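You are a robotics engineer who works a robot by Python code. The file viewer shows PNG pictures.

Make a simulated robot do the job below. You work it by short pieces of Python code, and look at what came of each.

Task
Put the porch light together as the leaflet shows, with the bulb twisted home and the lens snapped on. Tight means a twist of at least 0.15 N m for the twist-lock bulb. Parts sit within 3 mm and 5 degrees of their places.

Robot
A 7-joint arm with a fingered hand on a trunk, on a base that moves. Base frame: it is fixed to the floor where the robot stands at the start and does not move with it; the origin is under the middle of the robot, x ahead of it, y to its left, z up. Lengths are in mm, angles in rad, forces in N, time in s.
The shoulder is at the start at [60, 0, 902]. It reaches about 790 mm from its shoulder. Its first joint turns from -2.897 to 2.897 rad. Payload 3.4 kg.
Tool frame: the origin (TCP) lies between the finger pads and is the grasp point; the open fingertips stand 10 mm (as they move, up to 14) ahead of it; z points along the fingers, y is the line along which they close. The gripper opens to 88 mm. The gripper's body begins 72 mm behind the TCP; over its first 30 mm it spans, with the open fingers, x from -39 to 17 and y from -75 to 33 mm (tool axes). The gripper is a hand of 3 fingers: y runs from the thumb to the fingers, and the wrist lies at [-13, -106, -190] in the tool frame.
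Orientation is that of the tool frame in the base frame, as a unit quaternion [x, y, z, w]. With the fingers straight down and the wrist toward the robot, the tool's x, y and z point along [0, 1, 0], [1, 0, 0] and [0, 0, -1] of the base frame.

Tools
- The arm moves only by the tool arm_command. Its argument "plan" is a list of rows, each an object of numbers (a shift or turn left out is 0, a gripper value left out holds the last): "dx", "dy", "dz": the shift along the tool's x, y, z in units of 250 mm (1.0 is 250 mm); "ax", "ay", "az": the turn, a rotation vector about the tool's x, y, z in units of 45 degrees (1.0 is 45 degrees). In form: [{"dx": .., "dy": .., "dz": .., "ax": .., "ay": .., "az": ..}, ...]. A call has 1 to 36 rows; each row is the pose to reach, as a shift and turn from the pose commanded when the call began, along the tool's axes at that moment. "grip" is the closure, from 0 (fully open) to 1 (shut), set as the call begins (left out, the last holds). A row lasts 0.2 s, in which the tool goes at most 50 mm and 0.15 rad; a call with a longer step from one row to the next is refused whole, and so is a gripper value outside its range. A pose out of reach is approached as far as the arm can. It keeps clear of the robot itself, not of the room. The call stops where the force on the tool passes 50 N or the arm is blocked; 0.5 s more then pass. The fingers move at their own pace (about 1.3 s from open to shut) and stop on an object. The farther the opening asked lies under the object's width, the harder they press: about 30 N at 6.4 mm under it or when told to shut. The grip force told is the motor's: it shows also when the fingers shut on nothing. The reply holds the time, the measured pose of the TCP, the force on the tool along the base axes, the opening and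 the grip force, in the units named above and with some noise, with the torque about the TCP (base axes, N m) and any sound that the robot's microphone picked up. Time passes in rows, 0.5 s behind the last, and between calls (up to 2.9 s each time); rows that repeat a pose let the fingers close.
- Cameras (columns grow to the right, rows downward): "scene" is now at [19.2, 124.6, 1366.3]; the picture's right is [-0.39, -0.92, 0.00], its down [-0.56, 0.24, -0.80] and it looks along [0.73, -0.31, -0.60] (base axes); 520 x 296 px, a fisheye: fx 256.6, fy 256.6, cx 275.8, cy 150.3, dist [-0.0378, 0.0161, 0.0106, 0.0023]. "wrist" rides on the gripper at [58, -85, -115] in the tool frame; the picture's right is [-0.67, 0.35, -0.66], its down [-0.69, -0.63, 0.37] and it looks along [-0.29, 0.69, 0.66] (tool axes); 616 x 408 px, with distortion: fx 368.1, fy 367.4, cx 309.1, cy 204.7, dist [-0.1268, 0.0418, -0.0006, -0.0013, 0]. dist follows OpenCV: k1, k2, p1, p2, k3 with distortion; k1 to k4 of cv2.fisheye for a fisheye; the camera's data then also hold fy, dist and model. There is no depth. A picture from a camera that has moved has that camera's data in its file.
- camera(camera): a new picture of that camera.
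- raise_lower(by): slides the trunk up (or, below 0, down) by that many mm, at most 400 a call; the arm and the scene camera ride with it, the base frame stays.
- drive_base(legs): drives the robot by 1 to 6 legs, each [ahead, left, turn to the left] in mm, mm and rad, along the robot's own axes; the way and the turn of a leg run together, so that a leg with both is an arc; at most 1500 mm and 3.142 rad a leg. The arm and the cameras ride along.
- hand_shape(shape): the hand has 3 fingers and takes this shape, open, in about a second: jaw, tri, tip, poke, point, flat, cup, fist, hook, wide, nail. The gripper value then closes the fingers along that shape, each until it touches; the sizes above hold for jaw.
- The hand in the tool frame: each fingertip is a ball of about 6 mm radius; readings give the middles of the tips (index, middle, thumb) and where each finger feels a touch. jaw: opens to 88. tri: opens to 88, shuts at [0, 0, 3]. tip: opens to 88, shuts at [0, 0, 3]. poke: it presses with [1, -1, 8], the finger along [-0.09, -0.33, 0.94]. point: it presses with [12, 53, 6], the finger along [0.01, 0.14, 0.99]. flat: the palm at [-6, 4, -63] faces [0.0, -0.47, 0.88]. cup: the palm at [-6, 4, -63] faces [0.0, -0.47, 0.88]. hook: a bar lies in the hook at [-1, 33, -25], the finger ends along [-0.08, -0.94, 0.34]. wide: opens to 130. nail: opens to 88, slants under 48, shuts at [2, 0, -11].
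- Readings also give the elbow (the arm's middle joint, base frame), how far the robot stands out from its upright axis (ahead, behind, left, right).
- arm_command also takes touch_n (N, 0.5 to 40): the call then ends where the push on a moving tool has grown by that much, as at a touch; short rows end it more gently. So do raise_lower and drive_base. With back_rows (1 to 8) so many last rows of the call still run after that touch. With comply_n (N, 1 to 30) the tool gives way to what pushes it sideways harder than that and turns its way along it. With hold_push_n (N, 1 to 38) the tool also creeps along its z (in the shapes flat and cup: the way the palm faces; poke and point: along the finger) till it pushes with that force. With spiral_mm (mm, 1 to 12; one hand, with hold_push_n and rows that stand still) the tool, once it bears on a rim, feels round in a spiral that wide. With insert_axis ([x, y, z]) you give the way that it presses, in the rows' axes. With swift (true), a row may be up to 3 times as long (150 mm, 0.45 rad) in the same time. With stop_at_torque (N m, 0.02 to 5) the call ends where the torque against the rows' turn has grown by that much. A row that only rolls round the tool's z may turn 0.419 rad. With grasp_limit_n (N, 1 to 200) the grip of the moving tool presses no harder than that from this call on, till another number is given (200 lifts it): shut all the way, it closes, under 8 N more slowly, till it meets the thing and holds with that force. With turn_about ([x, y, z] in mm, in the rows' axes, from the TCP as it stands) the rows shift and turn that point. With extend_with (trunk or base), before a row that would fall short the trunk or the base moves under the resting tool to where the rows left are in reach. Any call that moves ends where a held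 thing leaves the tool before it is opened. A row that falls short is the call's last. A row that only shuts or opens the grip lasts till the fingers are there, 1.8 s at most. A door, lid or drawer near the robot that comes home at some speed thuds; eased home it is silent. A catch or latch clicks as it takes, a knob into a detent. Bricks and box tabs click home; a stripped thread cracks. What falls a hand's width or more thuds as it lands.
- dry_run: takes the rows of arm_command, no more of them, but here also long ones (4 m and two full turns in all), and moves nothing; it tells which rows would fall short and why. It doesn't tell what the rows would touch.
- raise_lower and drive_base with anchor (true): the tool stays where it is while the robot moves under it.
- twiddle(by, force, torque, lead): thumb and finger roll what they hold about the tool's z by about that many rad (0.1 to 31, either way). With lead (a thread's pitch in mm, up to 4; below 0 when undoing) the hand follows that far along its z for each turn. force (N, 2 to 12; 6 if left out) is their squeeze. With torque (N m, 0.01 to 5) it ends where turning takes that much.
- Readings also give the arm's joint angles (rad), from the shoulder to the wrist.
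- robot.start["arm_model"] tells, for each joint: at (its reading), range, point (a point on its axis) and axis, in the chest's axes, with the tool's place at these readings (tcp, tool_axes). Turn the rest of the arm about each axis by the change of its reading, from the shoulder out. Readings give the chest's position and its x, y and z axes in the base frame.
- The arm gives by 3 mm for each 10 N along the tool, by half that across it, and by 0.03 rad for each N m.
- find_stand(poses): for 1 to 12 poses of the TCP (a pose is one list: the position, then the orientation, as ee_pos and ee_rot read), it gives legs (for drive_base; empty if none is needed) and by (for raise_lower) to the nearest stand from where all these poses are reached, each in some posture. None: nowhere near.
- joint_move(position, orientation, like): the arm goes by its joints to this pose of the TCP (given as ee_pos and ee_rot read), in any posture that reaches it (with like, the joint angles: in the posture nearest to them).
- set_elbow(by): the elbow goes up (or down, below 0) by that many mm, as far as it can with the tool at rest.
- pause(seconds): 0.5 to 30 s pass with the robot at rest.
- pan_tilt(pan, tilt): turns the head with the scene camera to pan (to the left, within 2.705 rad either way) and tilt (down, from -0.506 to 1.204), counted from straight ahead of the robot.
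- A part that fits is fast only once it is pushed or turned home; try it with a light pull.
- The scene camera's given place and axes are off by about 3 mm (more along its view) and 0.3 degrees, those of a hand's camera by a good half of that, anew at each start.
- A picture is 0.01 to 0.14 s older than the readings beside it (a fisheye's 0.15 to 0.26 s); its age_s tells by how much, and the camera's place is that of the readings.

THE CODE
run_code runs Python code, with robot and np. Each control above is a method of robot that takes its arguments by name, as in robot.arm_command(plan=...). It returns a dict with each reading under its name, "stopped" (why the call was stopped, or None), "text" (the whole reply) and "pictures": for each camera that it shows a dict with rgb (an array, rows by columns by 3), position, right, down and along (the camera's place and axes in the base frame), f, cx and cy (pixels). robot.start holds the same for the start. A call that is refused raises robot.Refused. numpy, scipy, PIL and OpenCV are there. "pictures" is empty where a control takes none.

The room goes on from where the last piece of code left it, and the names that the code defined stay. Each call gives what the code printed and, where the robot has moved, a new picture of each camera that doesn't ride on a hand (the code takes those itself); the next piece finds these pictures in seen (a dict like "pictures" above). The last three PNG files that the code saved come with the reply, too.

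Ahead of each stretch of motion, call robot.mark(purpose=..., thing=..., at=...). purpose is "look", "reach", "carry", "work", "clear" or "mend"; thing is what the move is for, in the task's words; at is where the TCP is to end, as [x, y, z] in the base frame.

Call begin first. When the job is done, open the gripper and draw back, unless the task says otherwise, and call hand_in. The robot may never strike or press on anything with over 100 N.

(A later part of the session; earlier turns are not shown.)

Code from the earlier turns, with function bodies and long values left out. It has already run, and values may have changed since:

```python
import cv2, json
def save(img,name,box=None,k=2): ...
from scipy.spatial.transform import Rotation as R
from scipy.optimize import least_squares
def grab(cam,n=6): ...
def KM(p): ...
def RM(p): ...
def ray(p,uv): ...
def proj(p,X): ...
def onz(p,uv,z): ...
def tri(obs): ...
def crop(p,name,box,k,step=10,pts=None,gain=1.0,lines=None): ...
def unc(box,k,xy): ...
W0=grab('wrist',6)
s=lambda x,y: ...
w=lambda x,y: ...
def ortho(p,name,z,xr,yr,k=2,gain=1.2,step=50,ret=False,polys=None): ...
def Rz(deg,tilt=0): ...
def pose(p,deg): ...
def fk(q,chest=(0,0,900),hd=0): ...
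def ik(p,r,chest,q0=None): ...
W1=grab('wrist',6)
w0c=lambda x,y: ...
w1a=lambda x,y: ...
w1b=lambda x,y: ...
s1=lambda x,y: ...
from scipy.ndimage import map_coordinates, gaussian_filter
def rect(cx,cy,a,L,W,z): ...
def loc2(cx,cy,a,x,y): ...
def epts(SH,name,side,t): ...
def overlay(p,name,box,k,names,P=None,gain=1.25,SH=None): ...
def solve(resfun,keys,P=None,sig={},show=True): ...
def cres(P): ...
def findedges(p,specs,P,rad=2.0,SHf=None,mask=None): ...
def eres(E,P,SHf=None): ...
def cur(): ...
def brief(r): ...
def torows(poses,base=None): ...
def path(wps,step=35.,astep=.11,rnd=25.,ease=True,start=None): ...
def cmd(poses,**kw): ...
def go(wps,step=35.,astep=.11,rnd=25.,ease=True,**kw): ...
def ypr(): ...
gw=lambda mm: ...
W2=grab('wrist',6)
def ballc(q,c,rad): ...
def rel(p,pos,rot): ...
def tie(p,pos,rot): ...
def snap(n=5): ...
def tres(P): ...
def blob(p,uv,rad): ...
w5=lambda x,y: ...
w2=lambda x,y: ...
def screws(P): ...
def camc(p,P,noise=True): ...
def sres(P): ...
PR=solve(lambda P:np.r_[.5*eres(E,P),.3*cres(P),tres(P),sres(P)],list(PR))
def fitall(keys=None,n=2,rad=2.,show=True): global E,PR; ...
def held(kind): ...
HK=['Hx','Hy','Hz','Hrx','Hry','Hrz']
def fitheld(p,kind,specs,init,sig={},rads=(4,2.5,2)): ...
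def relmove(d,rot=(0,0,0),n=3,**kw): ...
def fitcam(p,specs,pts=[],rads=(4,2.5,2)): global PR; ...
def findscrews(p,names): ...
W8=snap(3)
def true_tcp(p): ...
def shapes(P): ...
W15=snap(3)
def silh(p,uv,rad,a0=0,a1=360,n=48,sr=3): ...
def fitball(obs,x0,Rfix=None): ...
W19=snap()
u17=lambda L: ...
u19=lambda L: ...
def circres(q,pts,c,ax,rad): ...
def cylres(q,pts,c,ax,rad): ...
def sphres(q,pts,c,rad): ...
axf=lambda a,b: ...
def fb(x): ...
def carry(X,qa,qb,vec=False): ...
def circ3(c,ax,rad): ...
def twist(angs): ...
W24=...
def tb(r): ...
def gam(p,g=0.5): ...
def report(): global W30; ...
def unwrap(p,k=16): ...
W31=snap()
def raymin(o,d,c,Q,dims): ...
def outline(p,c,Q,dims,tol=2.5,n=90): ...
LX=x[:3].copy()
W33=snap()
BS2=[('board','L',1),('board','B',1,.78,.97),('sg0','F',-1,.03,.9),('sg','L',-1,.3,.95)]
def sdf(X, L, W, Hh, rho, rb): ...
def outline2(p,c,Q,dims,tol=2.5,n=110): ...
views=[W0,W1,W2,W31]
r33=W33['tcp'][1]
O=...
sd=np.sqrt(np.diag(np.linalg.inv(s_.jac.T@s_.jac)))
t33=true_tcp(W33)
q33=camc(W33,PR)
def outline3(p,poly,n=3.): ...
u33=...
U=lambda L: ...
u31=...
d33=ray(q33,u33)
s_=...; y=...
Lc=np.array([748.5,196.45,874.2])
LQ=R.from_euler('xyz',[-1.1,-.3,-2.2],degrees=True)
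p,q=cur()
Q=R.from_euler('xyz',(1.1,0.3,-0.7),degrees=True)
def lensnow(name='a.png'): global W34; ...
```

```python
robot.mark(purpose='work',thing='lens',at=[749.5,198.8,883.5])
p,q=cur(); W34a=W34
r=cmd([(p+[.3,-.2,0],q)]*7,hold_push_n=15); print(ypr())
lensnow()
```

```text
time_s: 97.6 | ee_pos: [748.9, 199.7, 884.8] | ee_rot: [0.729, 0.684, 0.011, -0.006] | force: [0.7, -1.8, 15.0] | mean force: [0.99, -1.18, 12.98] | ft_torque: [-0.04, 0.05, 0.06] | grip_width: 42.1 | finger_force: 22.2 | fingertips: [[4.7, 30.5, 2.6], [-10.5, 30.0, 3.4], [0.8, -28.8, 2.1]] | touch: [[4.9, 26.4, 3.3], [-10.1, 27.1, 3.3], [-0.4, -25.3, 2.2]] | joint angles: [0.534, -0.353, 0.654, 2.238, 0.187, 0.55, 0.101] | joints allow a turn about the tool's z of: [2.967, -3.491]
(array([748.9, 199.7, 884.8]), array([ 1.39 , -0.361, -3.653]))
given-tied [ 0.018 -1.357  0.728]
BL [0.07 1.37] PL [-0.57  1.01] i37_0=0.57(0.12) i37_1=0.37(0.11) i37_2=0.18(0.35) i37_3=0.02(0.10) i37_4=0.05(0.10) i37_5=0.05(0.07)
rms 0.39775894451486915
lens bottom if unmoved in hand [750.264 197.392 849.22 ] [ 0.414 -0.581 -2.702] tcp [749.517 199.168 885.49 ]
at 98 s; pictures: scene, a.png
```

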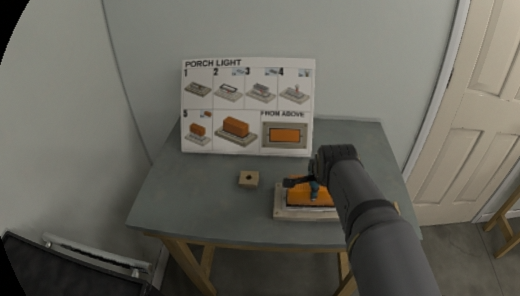

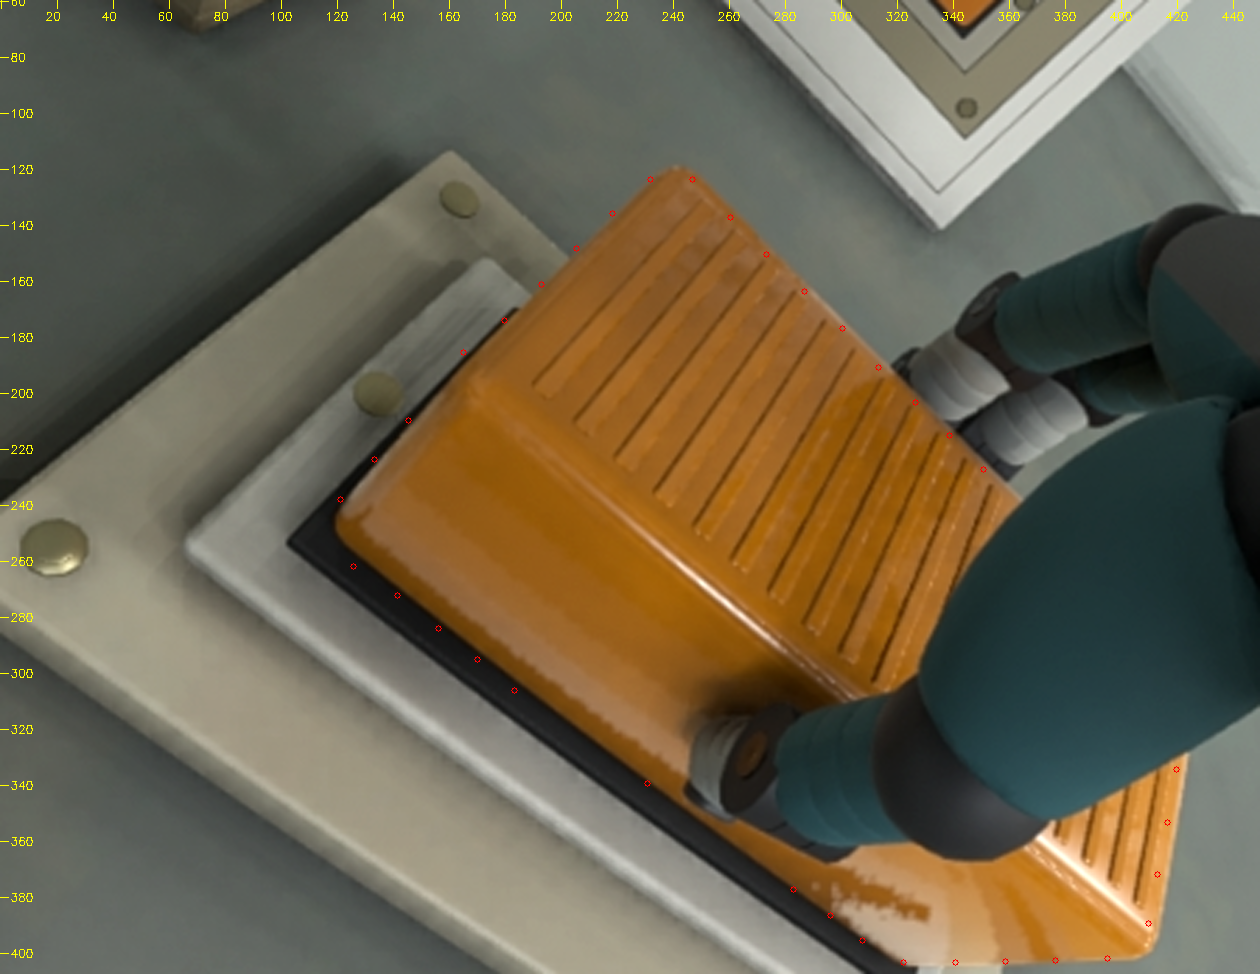

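```python
print(robot.dry_run(plan=[dict(dx=0.)])['text'])
crop(gam(W34,.6),'a.png',(90,205,210,325),9,step=10)
crop(gam(W34,.6),'b.png',(240,318,360,408),9,step=10)
crop(gam(W33,.6),'c.png',(90,205,210,325),9,step=10)
```

```text
every row is in reach
fingertips at the last pose, as now bent (base frame): [[780.0, 203.0, 875.0], [779.0, 188.0, 875.0], [720.0, 202.0, 877.0]]
at 98 s; pictures: scene, a.png, b.png, c.png
```

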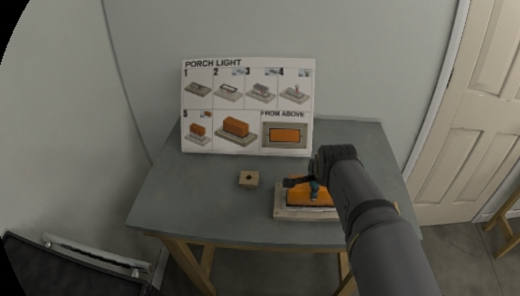

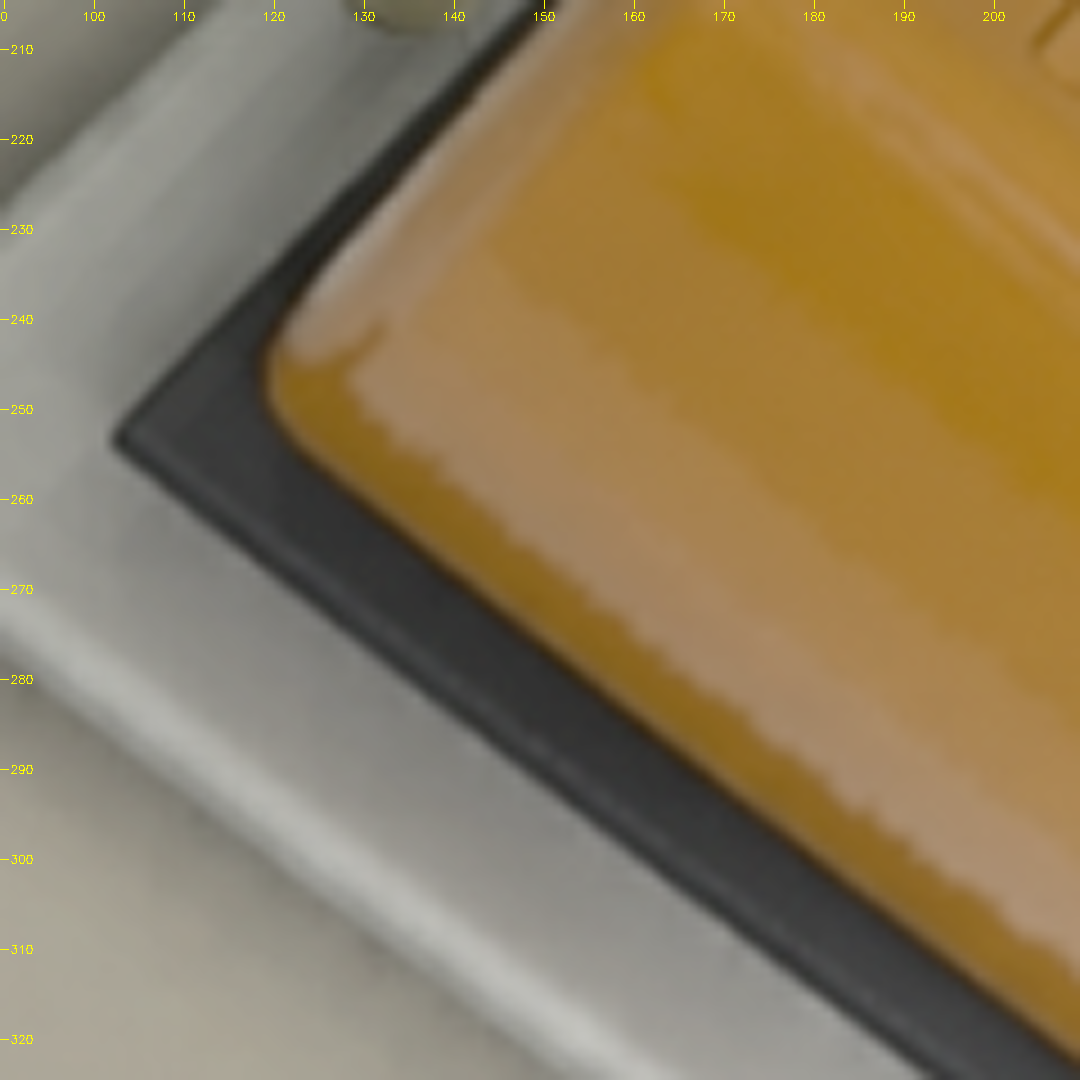

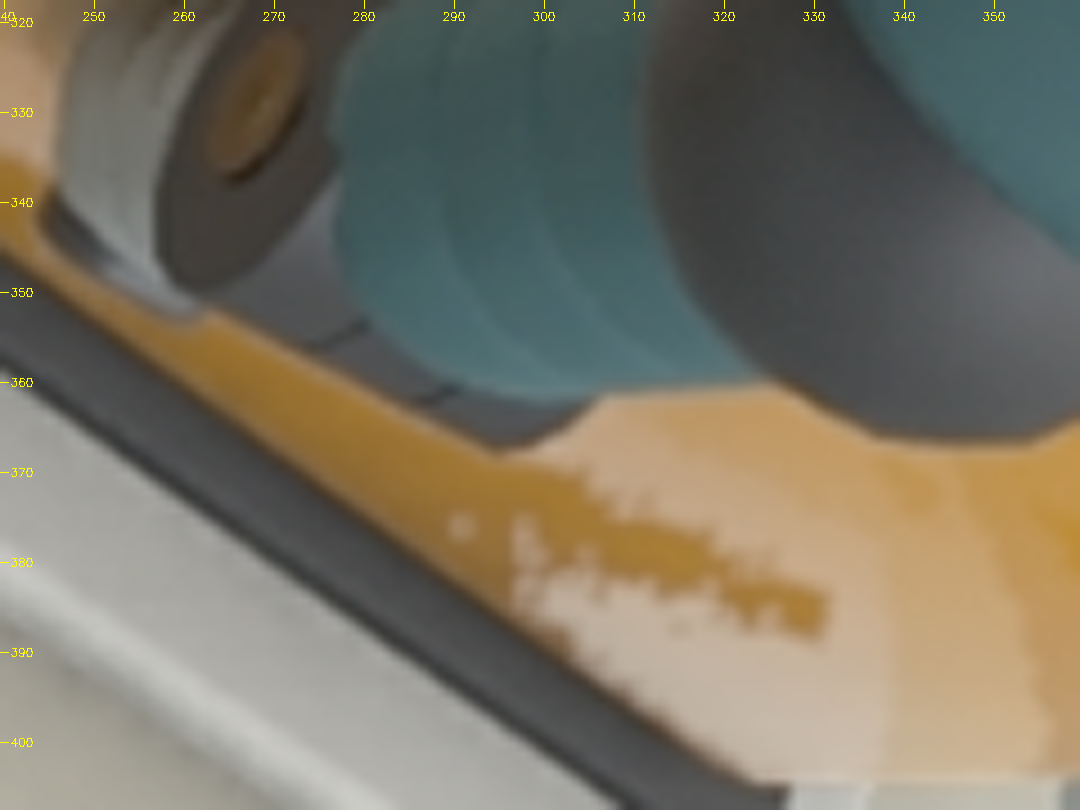

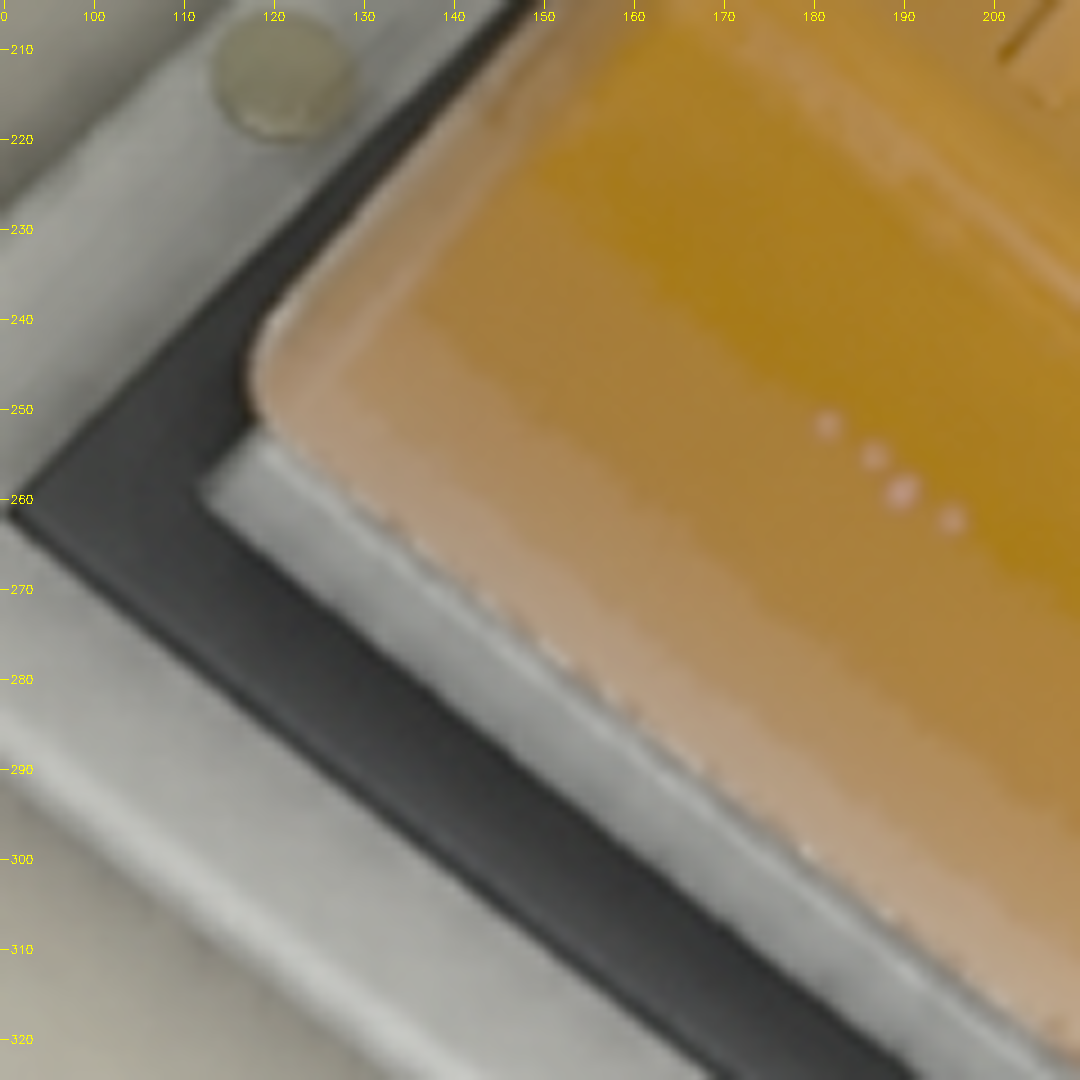

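```python
p,q=cur()
r=cmd([(p+[0,0,dz],q) for dz in (3,6,8,9.3)]); print(ypr())
W34b=W34; lensnow()
```

```text
time_s: 98.8 | ee_pos: [749.6, 199.4, 886.9] | ee_rot: [0.729, 0.685, 0.007, -0.009] | force: [3.4, -0.4, -3.6] | ft_torque: [-0.02, -0.02, 0.11] | grip_width: 41.8 | finger_force: 21.7 | fingertips: [[4.7, 30.5, 2.6], [-10.5, 30.0, 3.4], [0.8, -28.8, 2.1]] | touch: [[5.5, 27.2, 3.7], [-9.4, 27.5, 2.3], [-0.3, -25.5, 2.3]] | joint angles: [0.529, -0.356, 0.644, 2.232, 0.19, 0.565, 0.094] | joints allow a turn about the tool's z of: [2.443, -3.316]
(array([749.6, 199.4, 886.9]), array([ 1.29 ,  0.202, -3.562]))
given-tied [-0.322 -0.697 -0.201]
BL [-0.23  0.09] PL [-0.72 -0.56] i38_0=0.04(0.12) i38_1=-0.08(0.12) i38_2=0.10(0.36) i38_3=0.02(0.10) i38_4=0.06(0.10) i38_5=0.01(0.07)
rms 0.43520054128431845
lens bottom if unmoved in hand [749.94  197.042 850.702] [ 0.435 -0.091 -2.627] tcp [749.573 198.853 886.995]
at 99 s; pictures: scene, a.png
```

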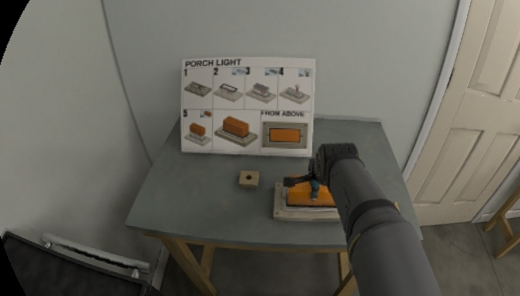

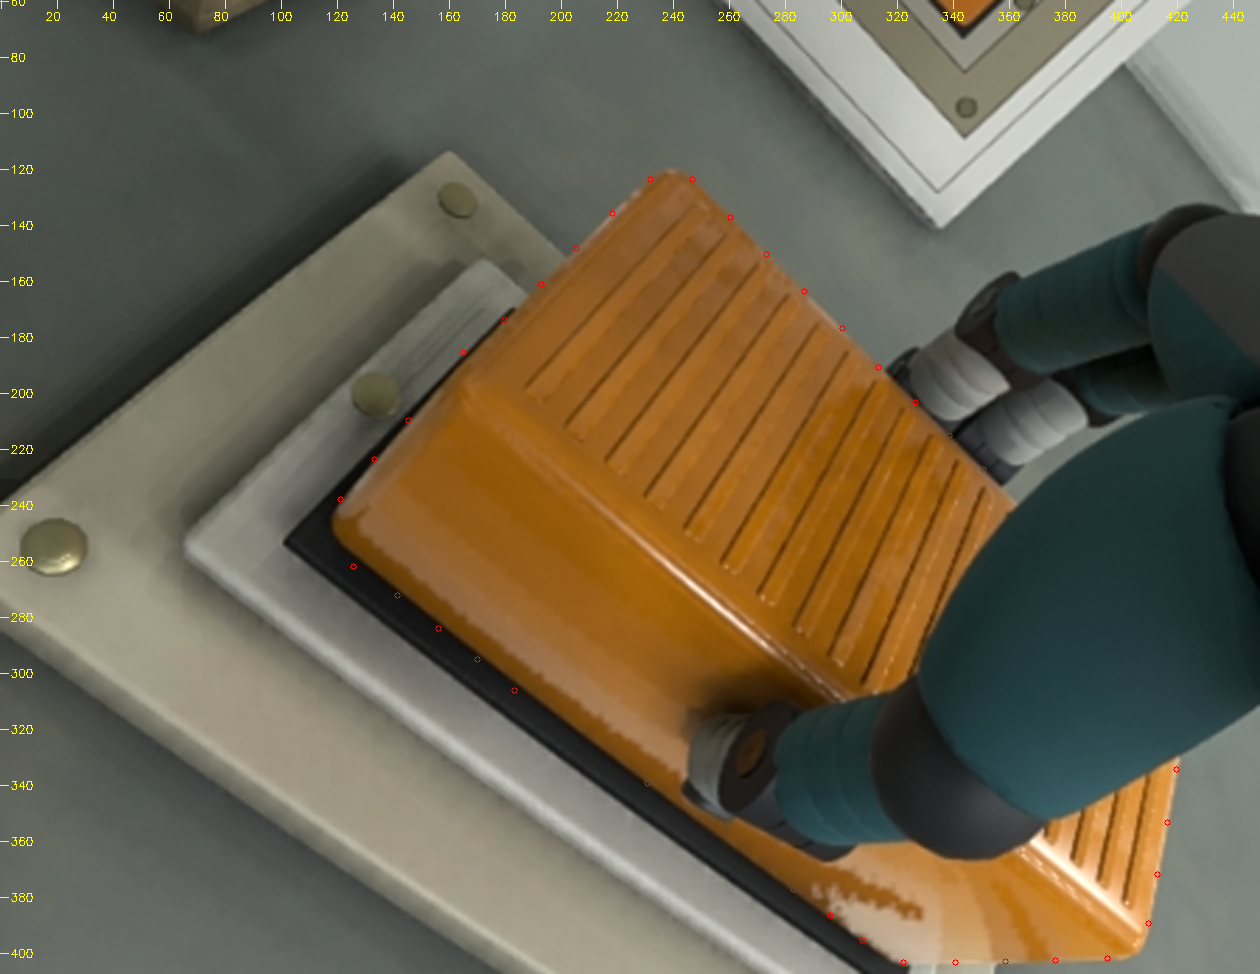

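```python
tg=np.array([665,150,965.])
robot.mark(purpose='clear',thing='lens',at=list(tg))
p,q=cur()
first=[(p+[0,0,-1.2],q)]*2+[(p+[0,0,5],q)]
r=cmd(first+path([(p+[0,0,62],q),(tg,Rz(10))],step=30,rnd=18,start=first[-1]),grip=0.0,grasp_limit_n=200); print(ypr())
W35=snap(); S5=grab('scene',8)
overlay(W35,'a.png',(0,0,616,408),2.2,['board','sg0'],gain=1.2)
crop(S5,'b.png',(170,50,430,250),5,step=0,gain=1.3)
```

```text
time_s: 103.6 | ee_pos: [664.9, 151.8, 966.0] | ee_rot: [0.645, 0.764, 0.0, 0.0] | force: [-0.4, 0.3, -0.1] | ft_torque: [-0.02, 0.01, -0.01] | grip_width: 82.3 | finger_force: 0.0 | fingertips: [[5.4, 45.9, 2.7], [-8.6, 50.0, 3.3], [0.0, -49.8, 1.0]] | joint angles: [-0.747, -0.794, -0.445, 2.258, -0.48, 0.998, 0.281] | joints allow a turn about the tool's z of: [0.0, -2.443]
(array([664.9, 151.8, 966. ]), array([0.   , 0.   , 9.655]))
given-tied [-0.542 -0.719  0.772]
at 104 s; pictures: scene, a.png, b.png
```

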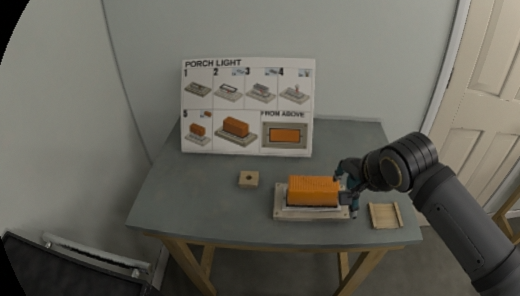

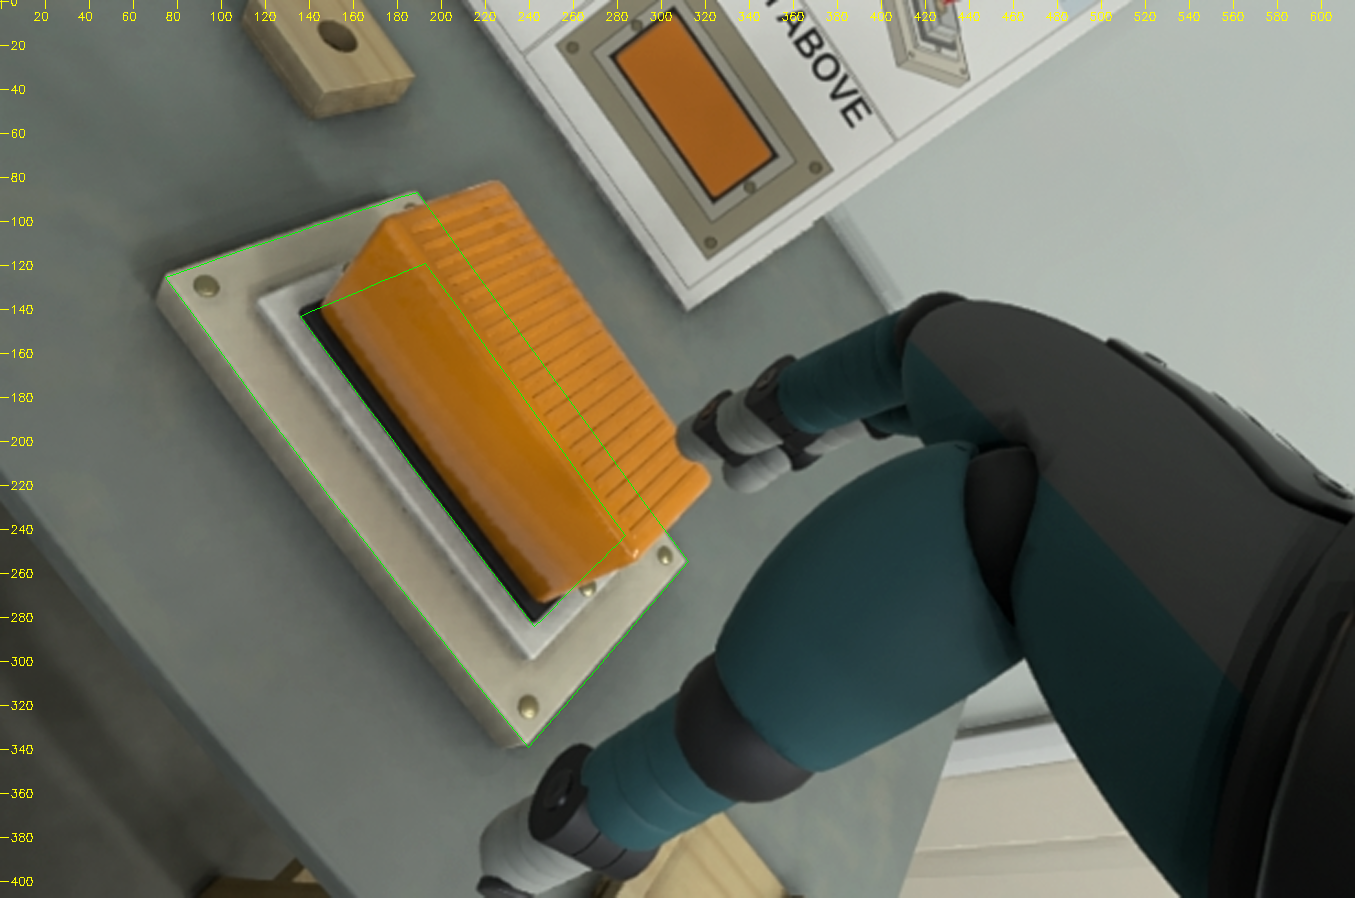

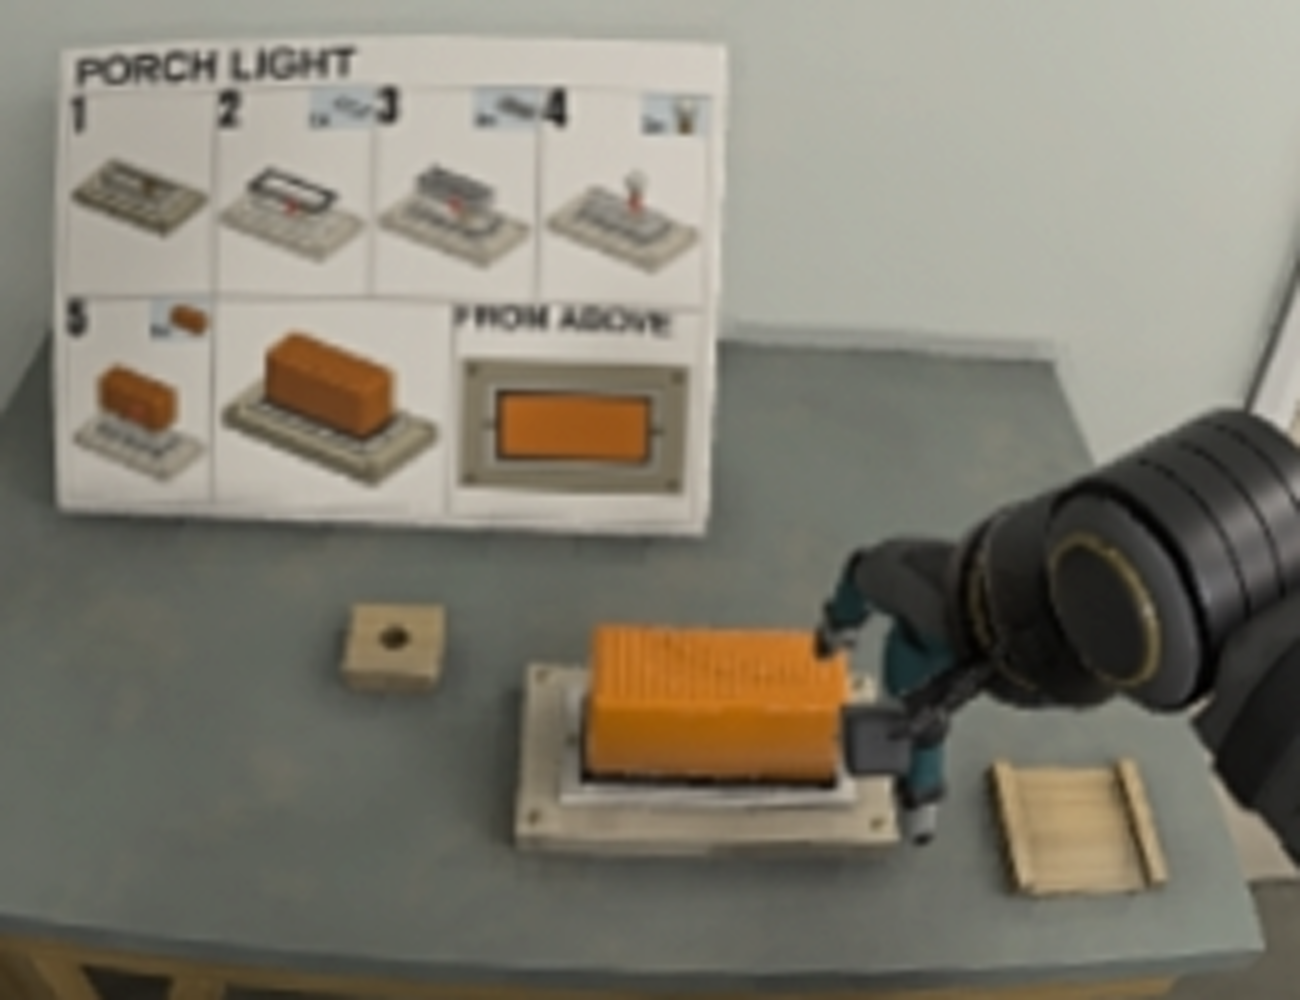

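```python
fitcam(W35,[('board','L',1),('board','R',1),('sg0','F',-1)],findscrews(W35,['FL','FR','BR']),rads=(3,2))
U=lambda L:[unc((0,0),2.2,x) for x in L]
u35=outline3(W35,[U([(530,594),(425,450),(324,314),(321,303),(383,221),(398,210),(485,181),(500,182),(590,308),(668,420)]),U([(710,480),(638,557),(628,565),(548,601),(537,600)])],2.)
U=lambda L:[unc((0,60),2.8,x) for x in L]
u34=outline3(W34,[U([(880,962),(620,760),(345,545),(333,528),(336,506),(455,373),(570,255),(655,176),(672,169),(695,177),(880,367)]),U([(1180,765),(1150,930),(1140,950),(1120,959),(910,964)])])
Qs=[(camc(p,PR),u) for p,u in((W34,u34),(W35,u35))]; Qs=[(q,ray(q,u)) for q,u in Qs]
def f(z):
    Qh=R.from_euler('xyz',z[3:6],degrees=True)
    return np.r_[np.concatenate([raymin(q['position'],d,z[:3],Qh,z[6:11])/.5 for q,d in Qs]),(z[6:11]-[124.5,52,55,4.5,2.5])/[1,.4,1.5,1,1]]
s_=least_squares(f,[749.5,197.2,848,0,0,-2.9,124.5,52,55,4.5,2.5],loss='soft_l1',jac='3-point')
print(s_.x,np.sqrt(np.diag(np.linalg.inv(s_.jac.T@s_.jac))),np.sqrt(np.mean(s_.fun**2)),sep='\n')
print('base',[round(float(PR[k]),2) for k in('bx','by','ba')],'gasket top',PR['zp']+PR['gH'])
crop(gam(W35,.7),'a.png',(120,70,335,305),5,step=0,pts=u35[::2])
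```

```text
FL [-1.42 -1.17] FR [-1.18 -0.15] BR [-0.93 -0.17] i39_0=0.37(0.23) i39_1=-0.73(0.34) i39_2=-0.27(0.23) i39_3=-0.11(0.10) i39_4=-0.04(0.09) i39_5=0.03(0.06)
rms 0.35937920645527865
[749.423 197.392 849.914  -0.049  -0.581  -3.335 123.167  51.083  55.734   3.539   2.826]
[0.244 0.141 0.72  0.189 0.48  0.137 0.24  0.363 0.715 0.584 0.98 ]
0.4798954128581044
base [749.45, 197.27, -2.91] gasket top 847.4412329670596
at 104 s; pictures: a.png
```

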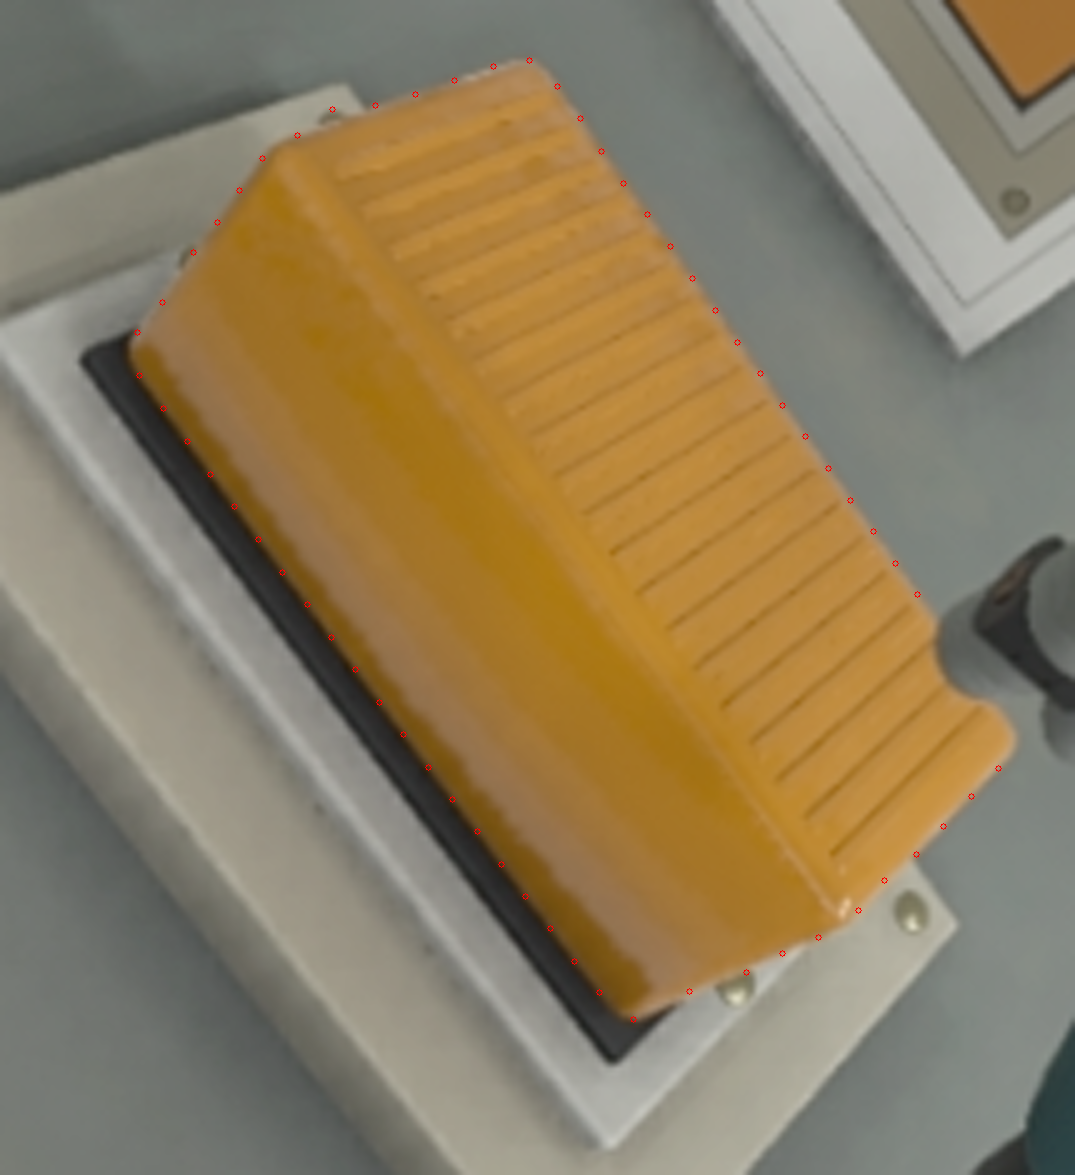

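```python
P=dict(PR); P.update(zip(HK,[750.2,196.8,847.6,0,0,-3])); fg=held('gas')
SPG=[(W8,[('gas0','F',-1,.03,.5),('gas','L',-1),('gas','B',-1,.9,.98)]),(W15,[('gas0','F',-1,.03,.8),('gas','L',-1),('gas','B',-1,.93,.985)]),(W19,[('gas0','F',-1),('gas0','R',-1),('gas','L',-1,.72,.95),('gas','B',-1,.015,.06)]),(W24,[('gas','B',-1),('gas0','L',-1,.03,.3),('gas','R',-1,.85,.97)]),(W35,[('gas0','F',-1),('gas','R',-1,.03,.2)])]
SC2b=[(W24,n,uv) for n,uv in findscrews(W24,['BR'])]
fitcam(W24,[('board','B',1,.1,.9),('board','R',1,.75,.97),('sock','C','o',.85,.98)],[(n,uv) for _,n,uv in SC2b],rads=(3,2)); P.update({k:PR[k] for k in PR if k.startswith('i')})
for rad in (3.5,2.5,2):
    Eh=sum([findedges(p,sp,P,rad=rad,SHf=fg) for p,sp in SPG],[]); P=solve(lambda P:eres(Eh,P,fg),HK,P,show=rad==2)
overlay(W19,'a.png',(130,330,290,408),8,['gas','gas0'],P=P,SH=fg(P),gain=1.7)
overlay(W24,'b.png',(0,180,320,408),4,['gas','gas0'],P=P,SH=fg(P),gain=1.3)
```

```text
BR [ 0.73 -1.21] i24_0=-0.39(0.09) i24_1=0.25(0.24) i24_2=-0.84(0.32) i24_3=-0.01(0.08) i24_4=0.02(0.10) i24_5=0.05(0.06)
rms 0.28806770140344734
Hx=750.16(0.04) Hy=196.62(0.04) Hz=848.35(0.09) Hrx=-0.01(0.08) Hry=0.50(0.13) Hrz=-2.98(0.05)
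rms 0.9939630241209748
at 104 s; pictures: a.png, b.png
```

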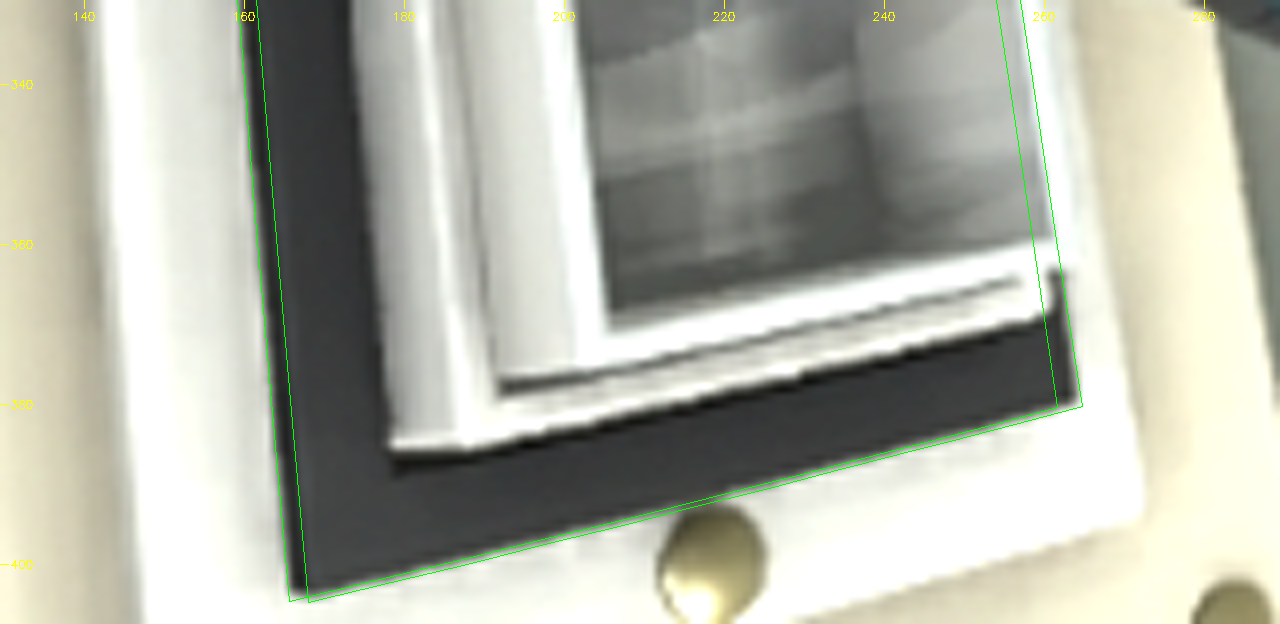

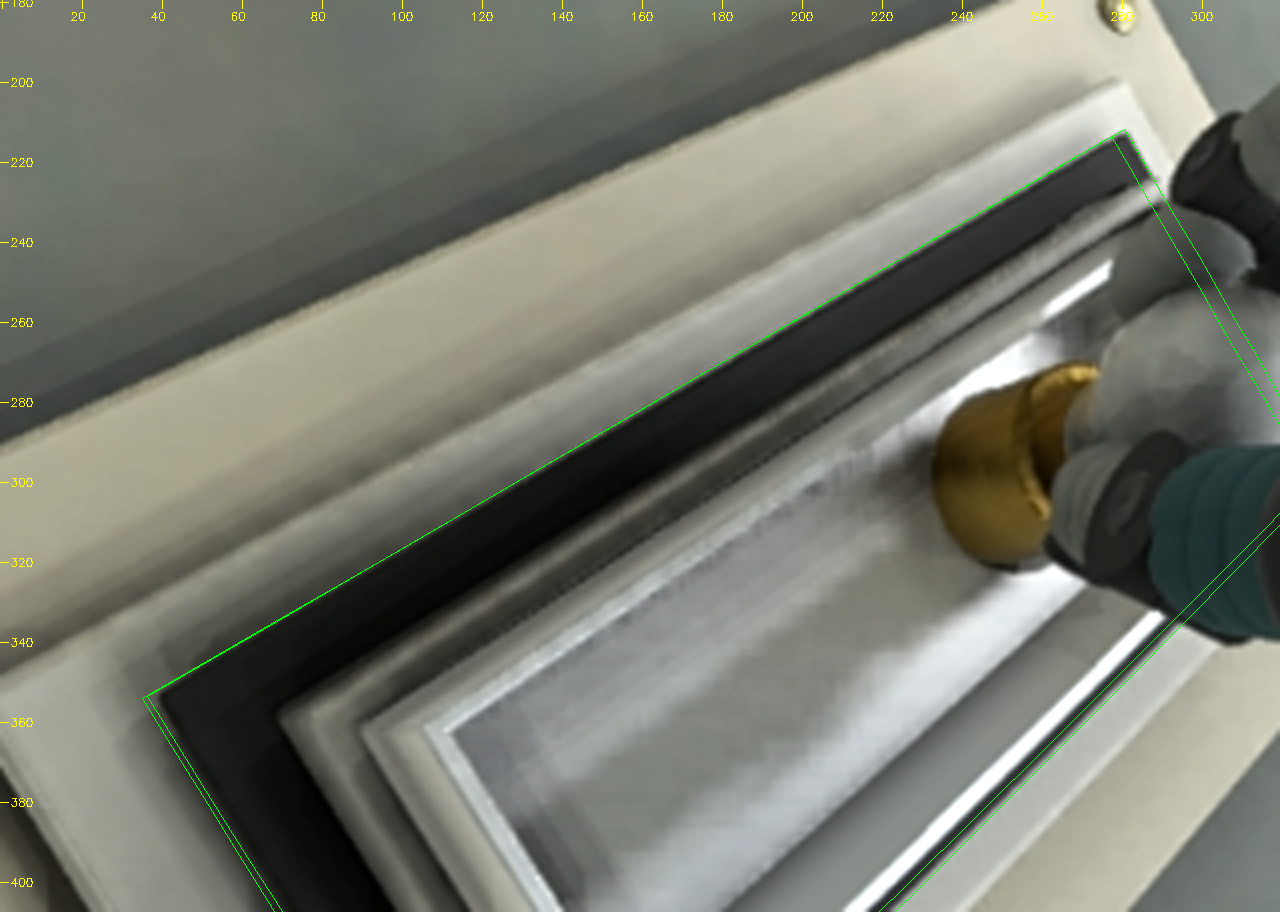

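Request:
hand_in()

```text
Handed in.
```

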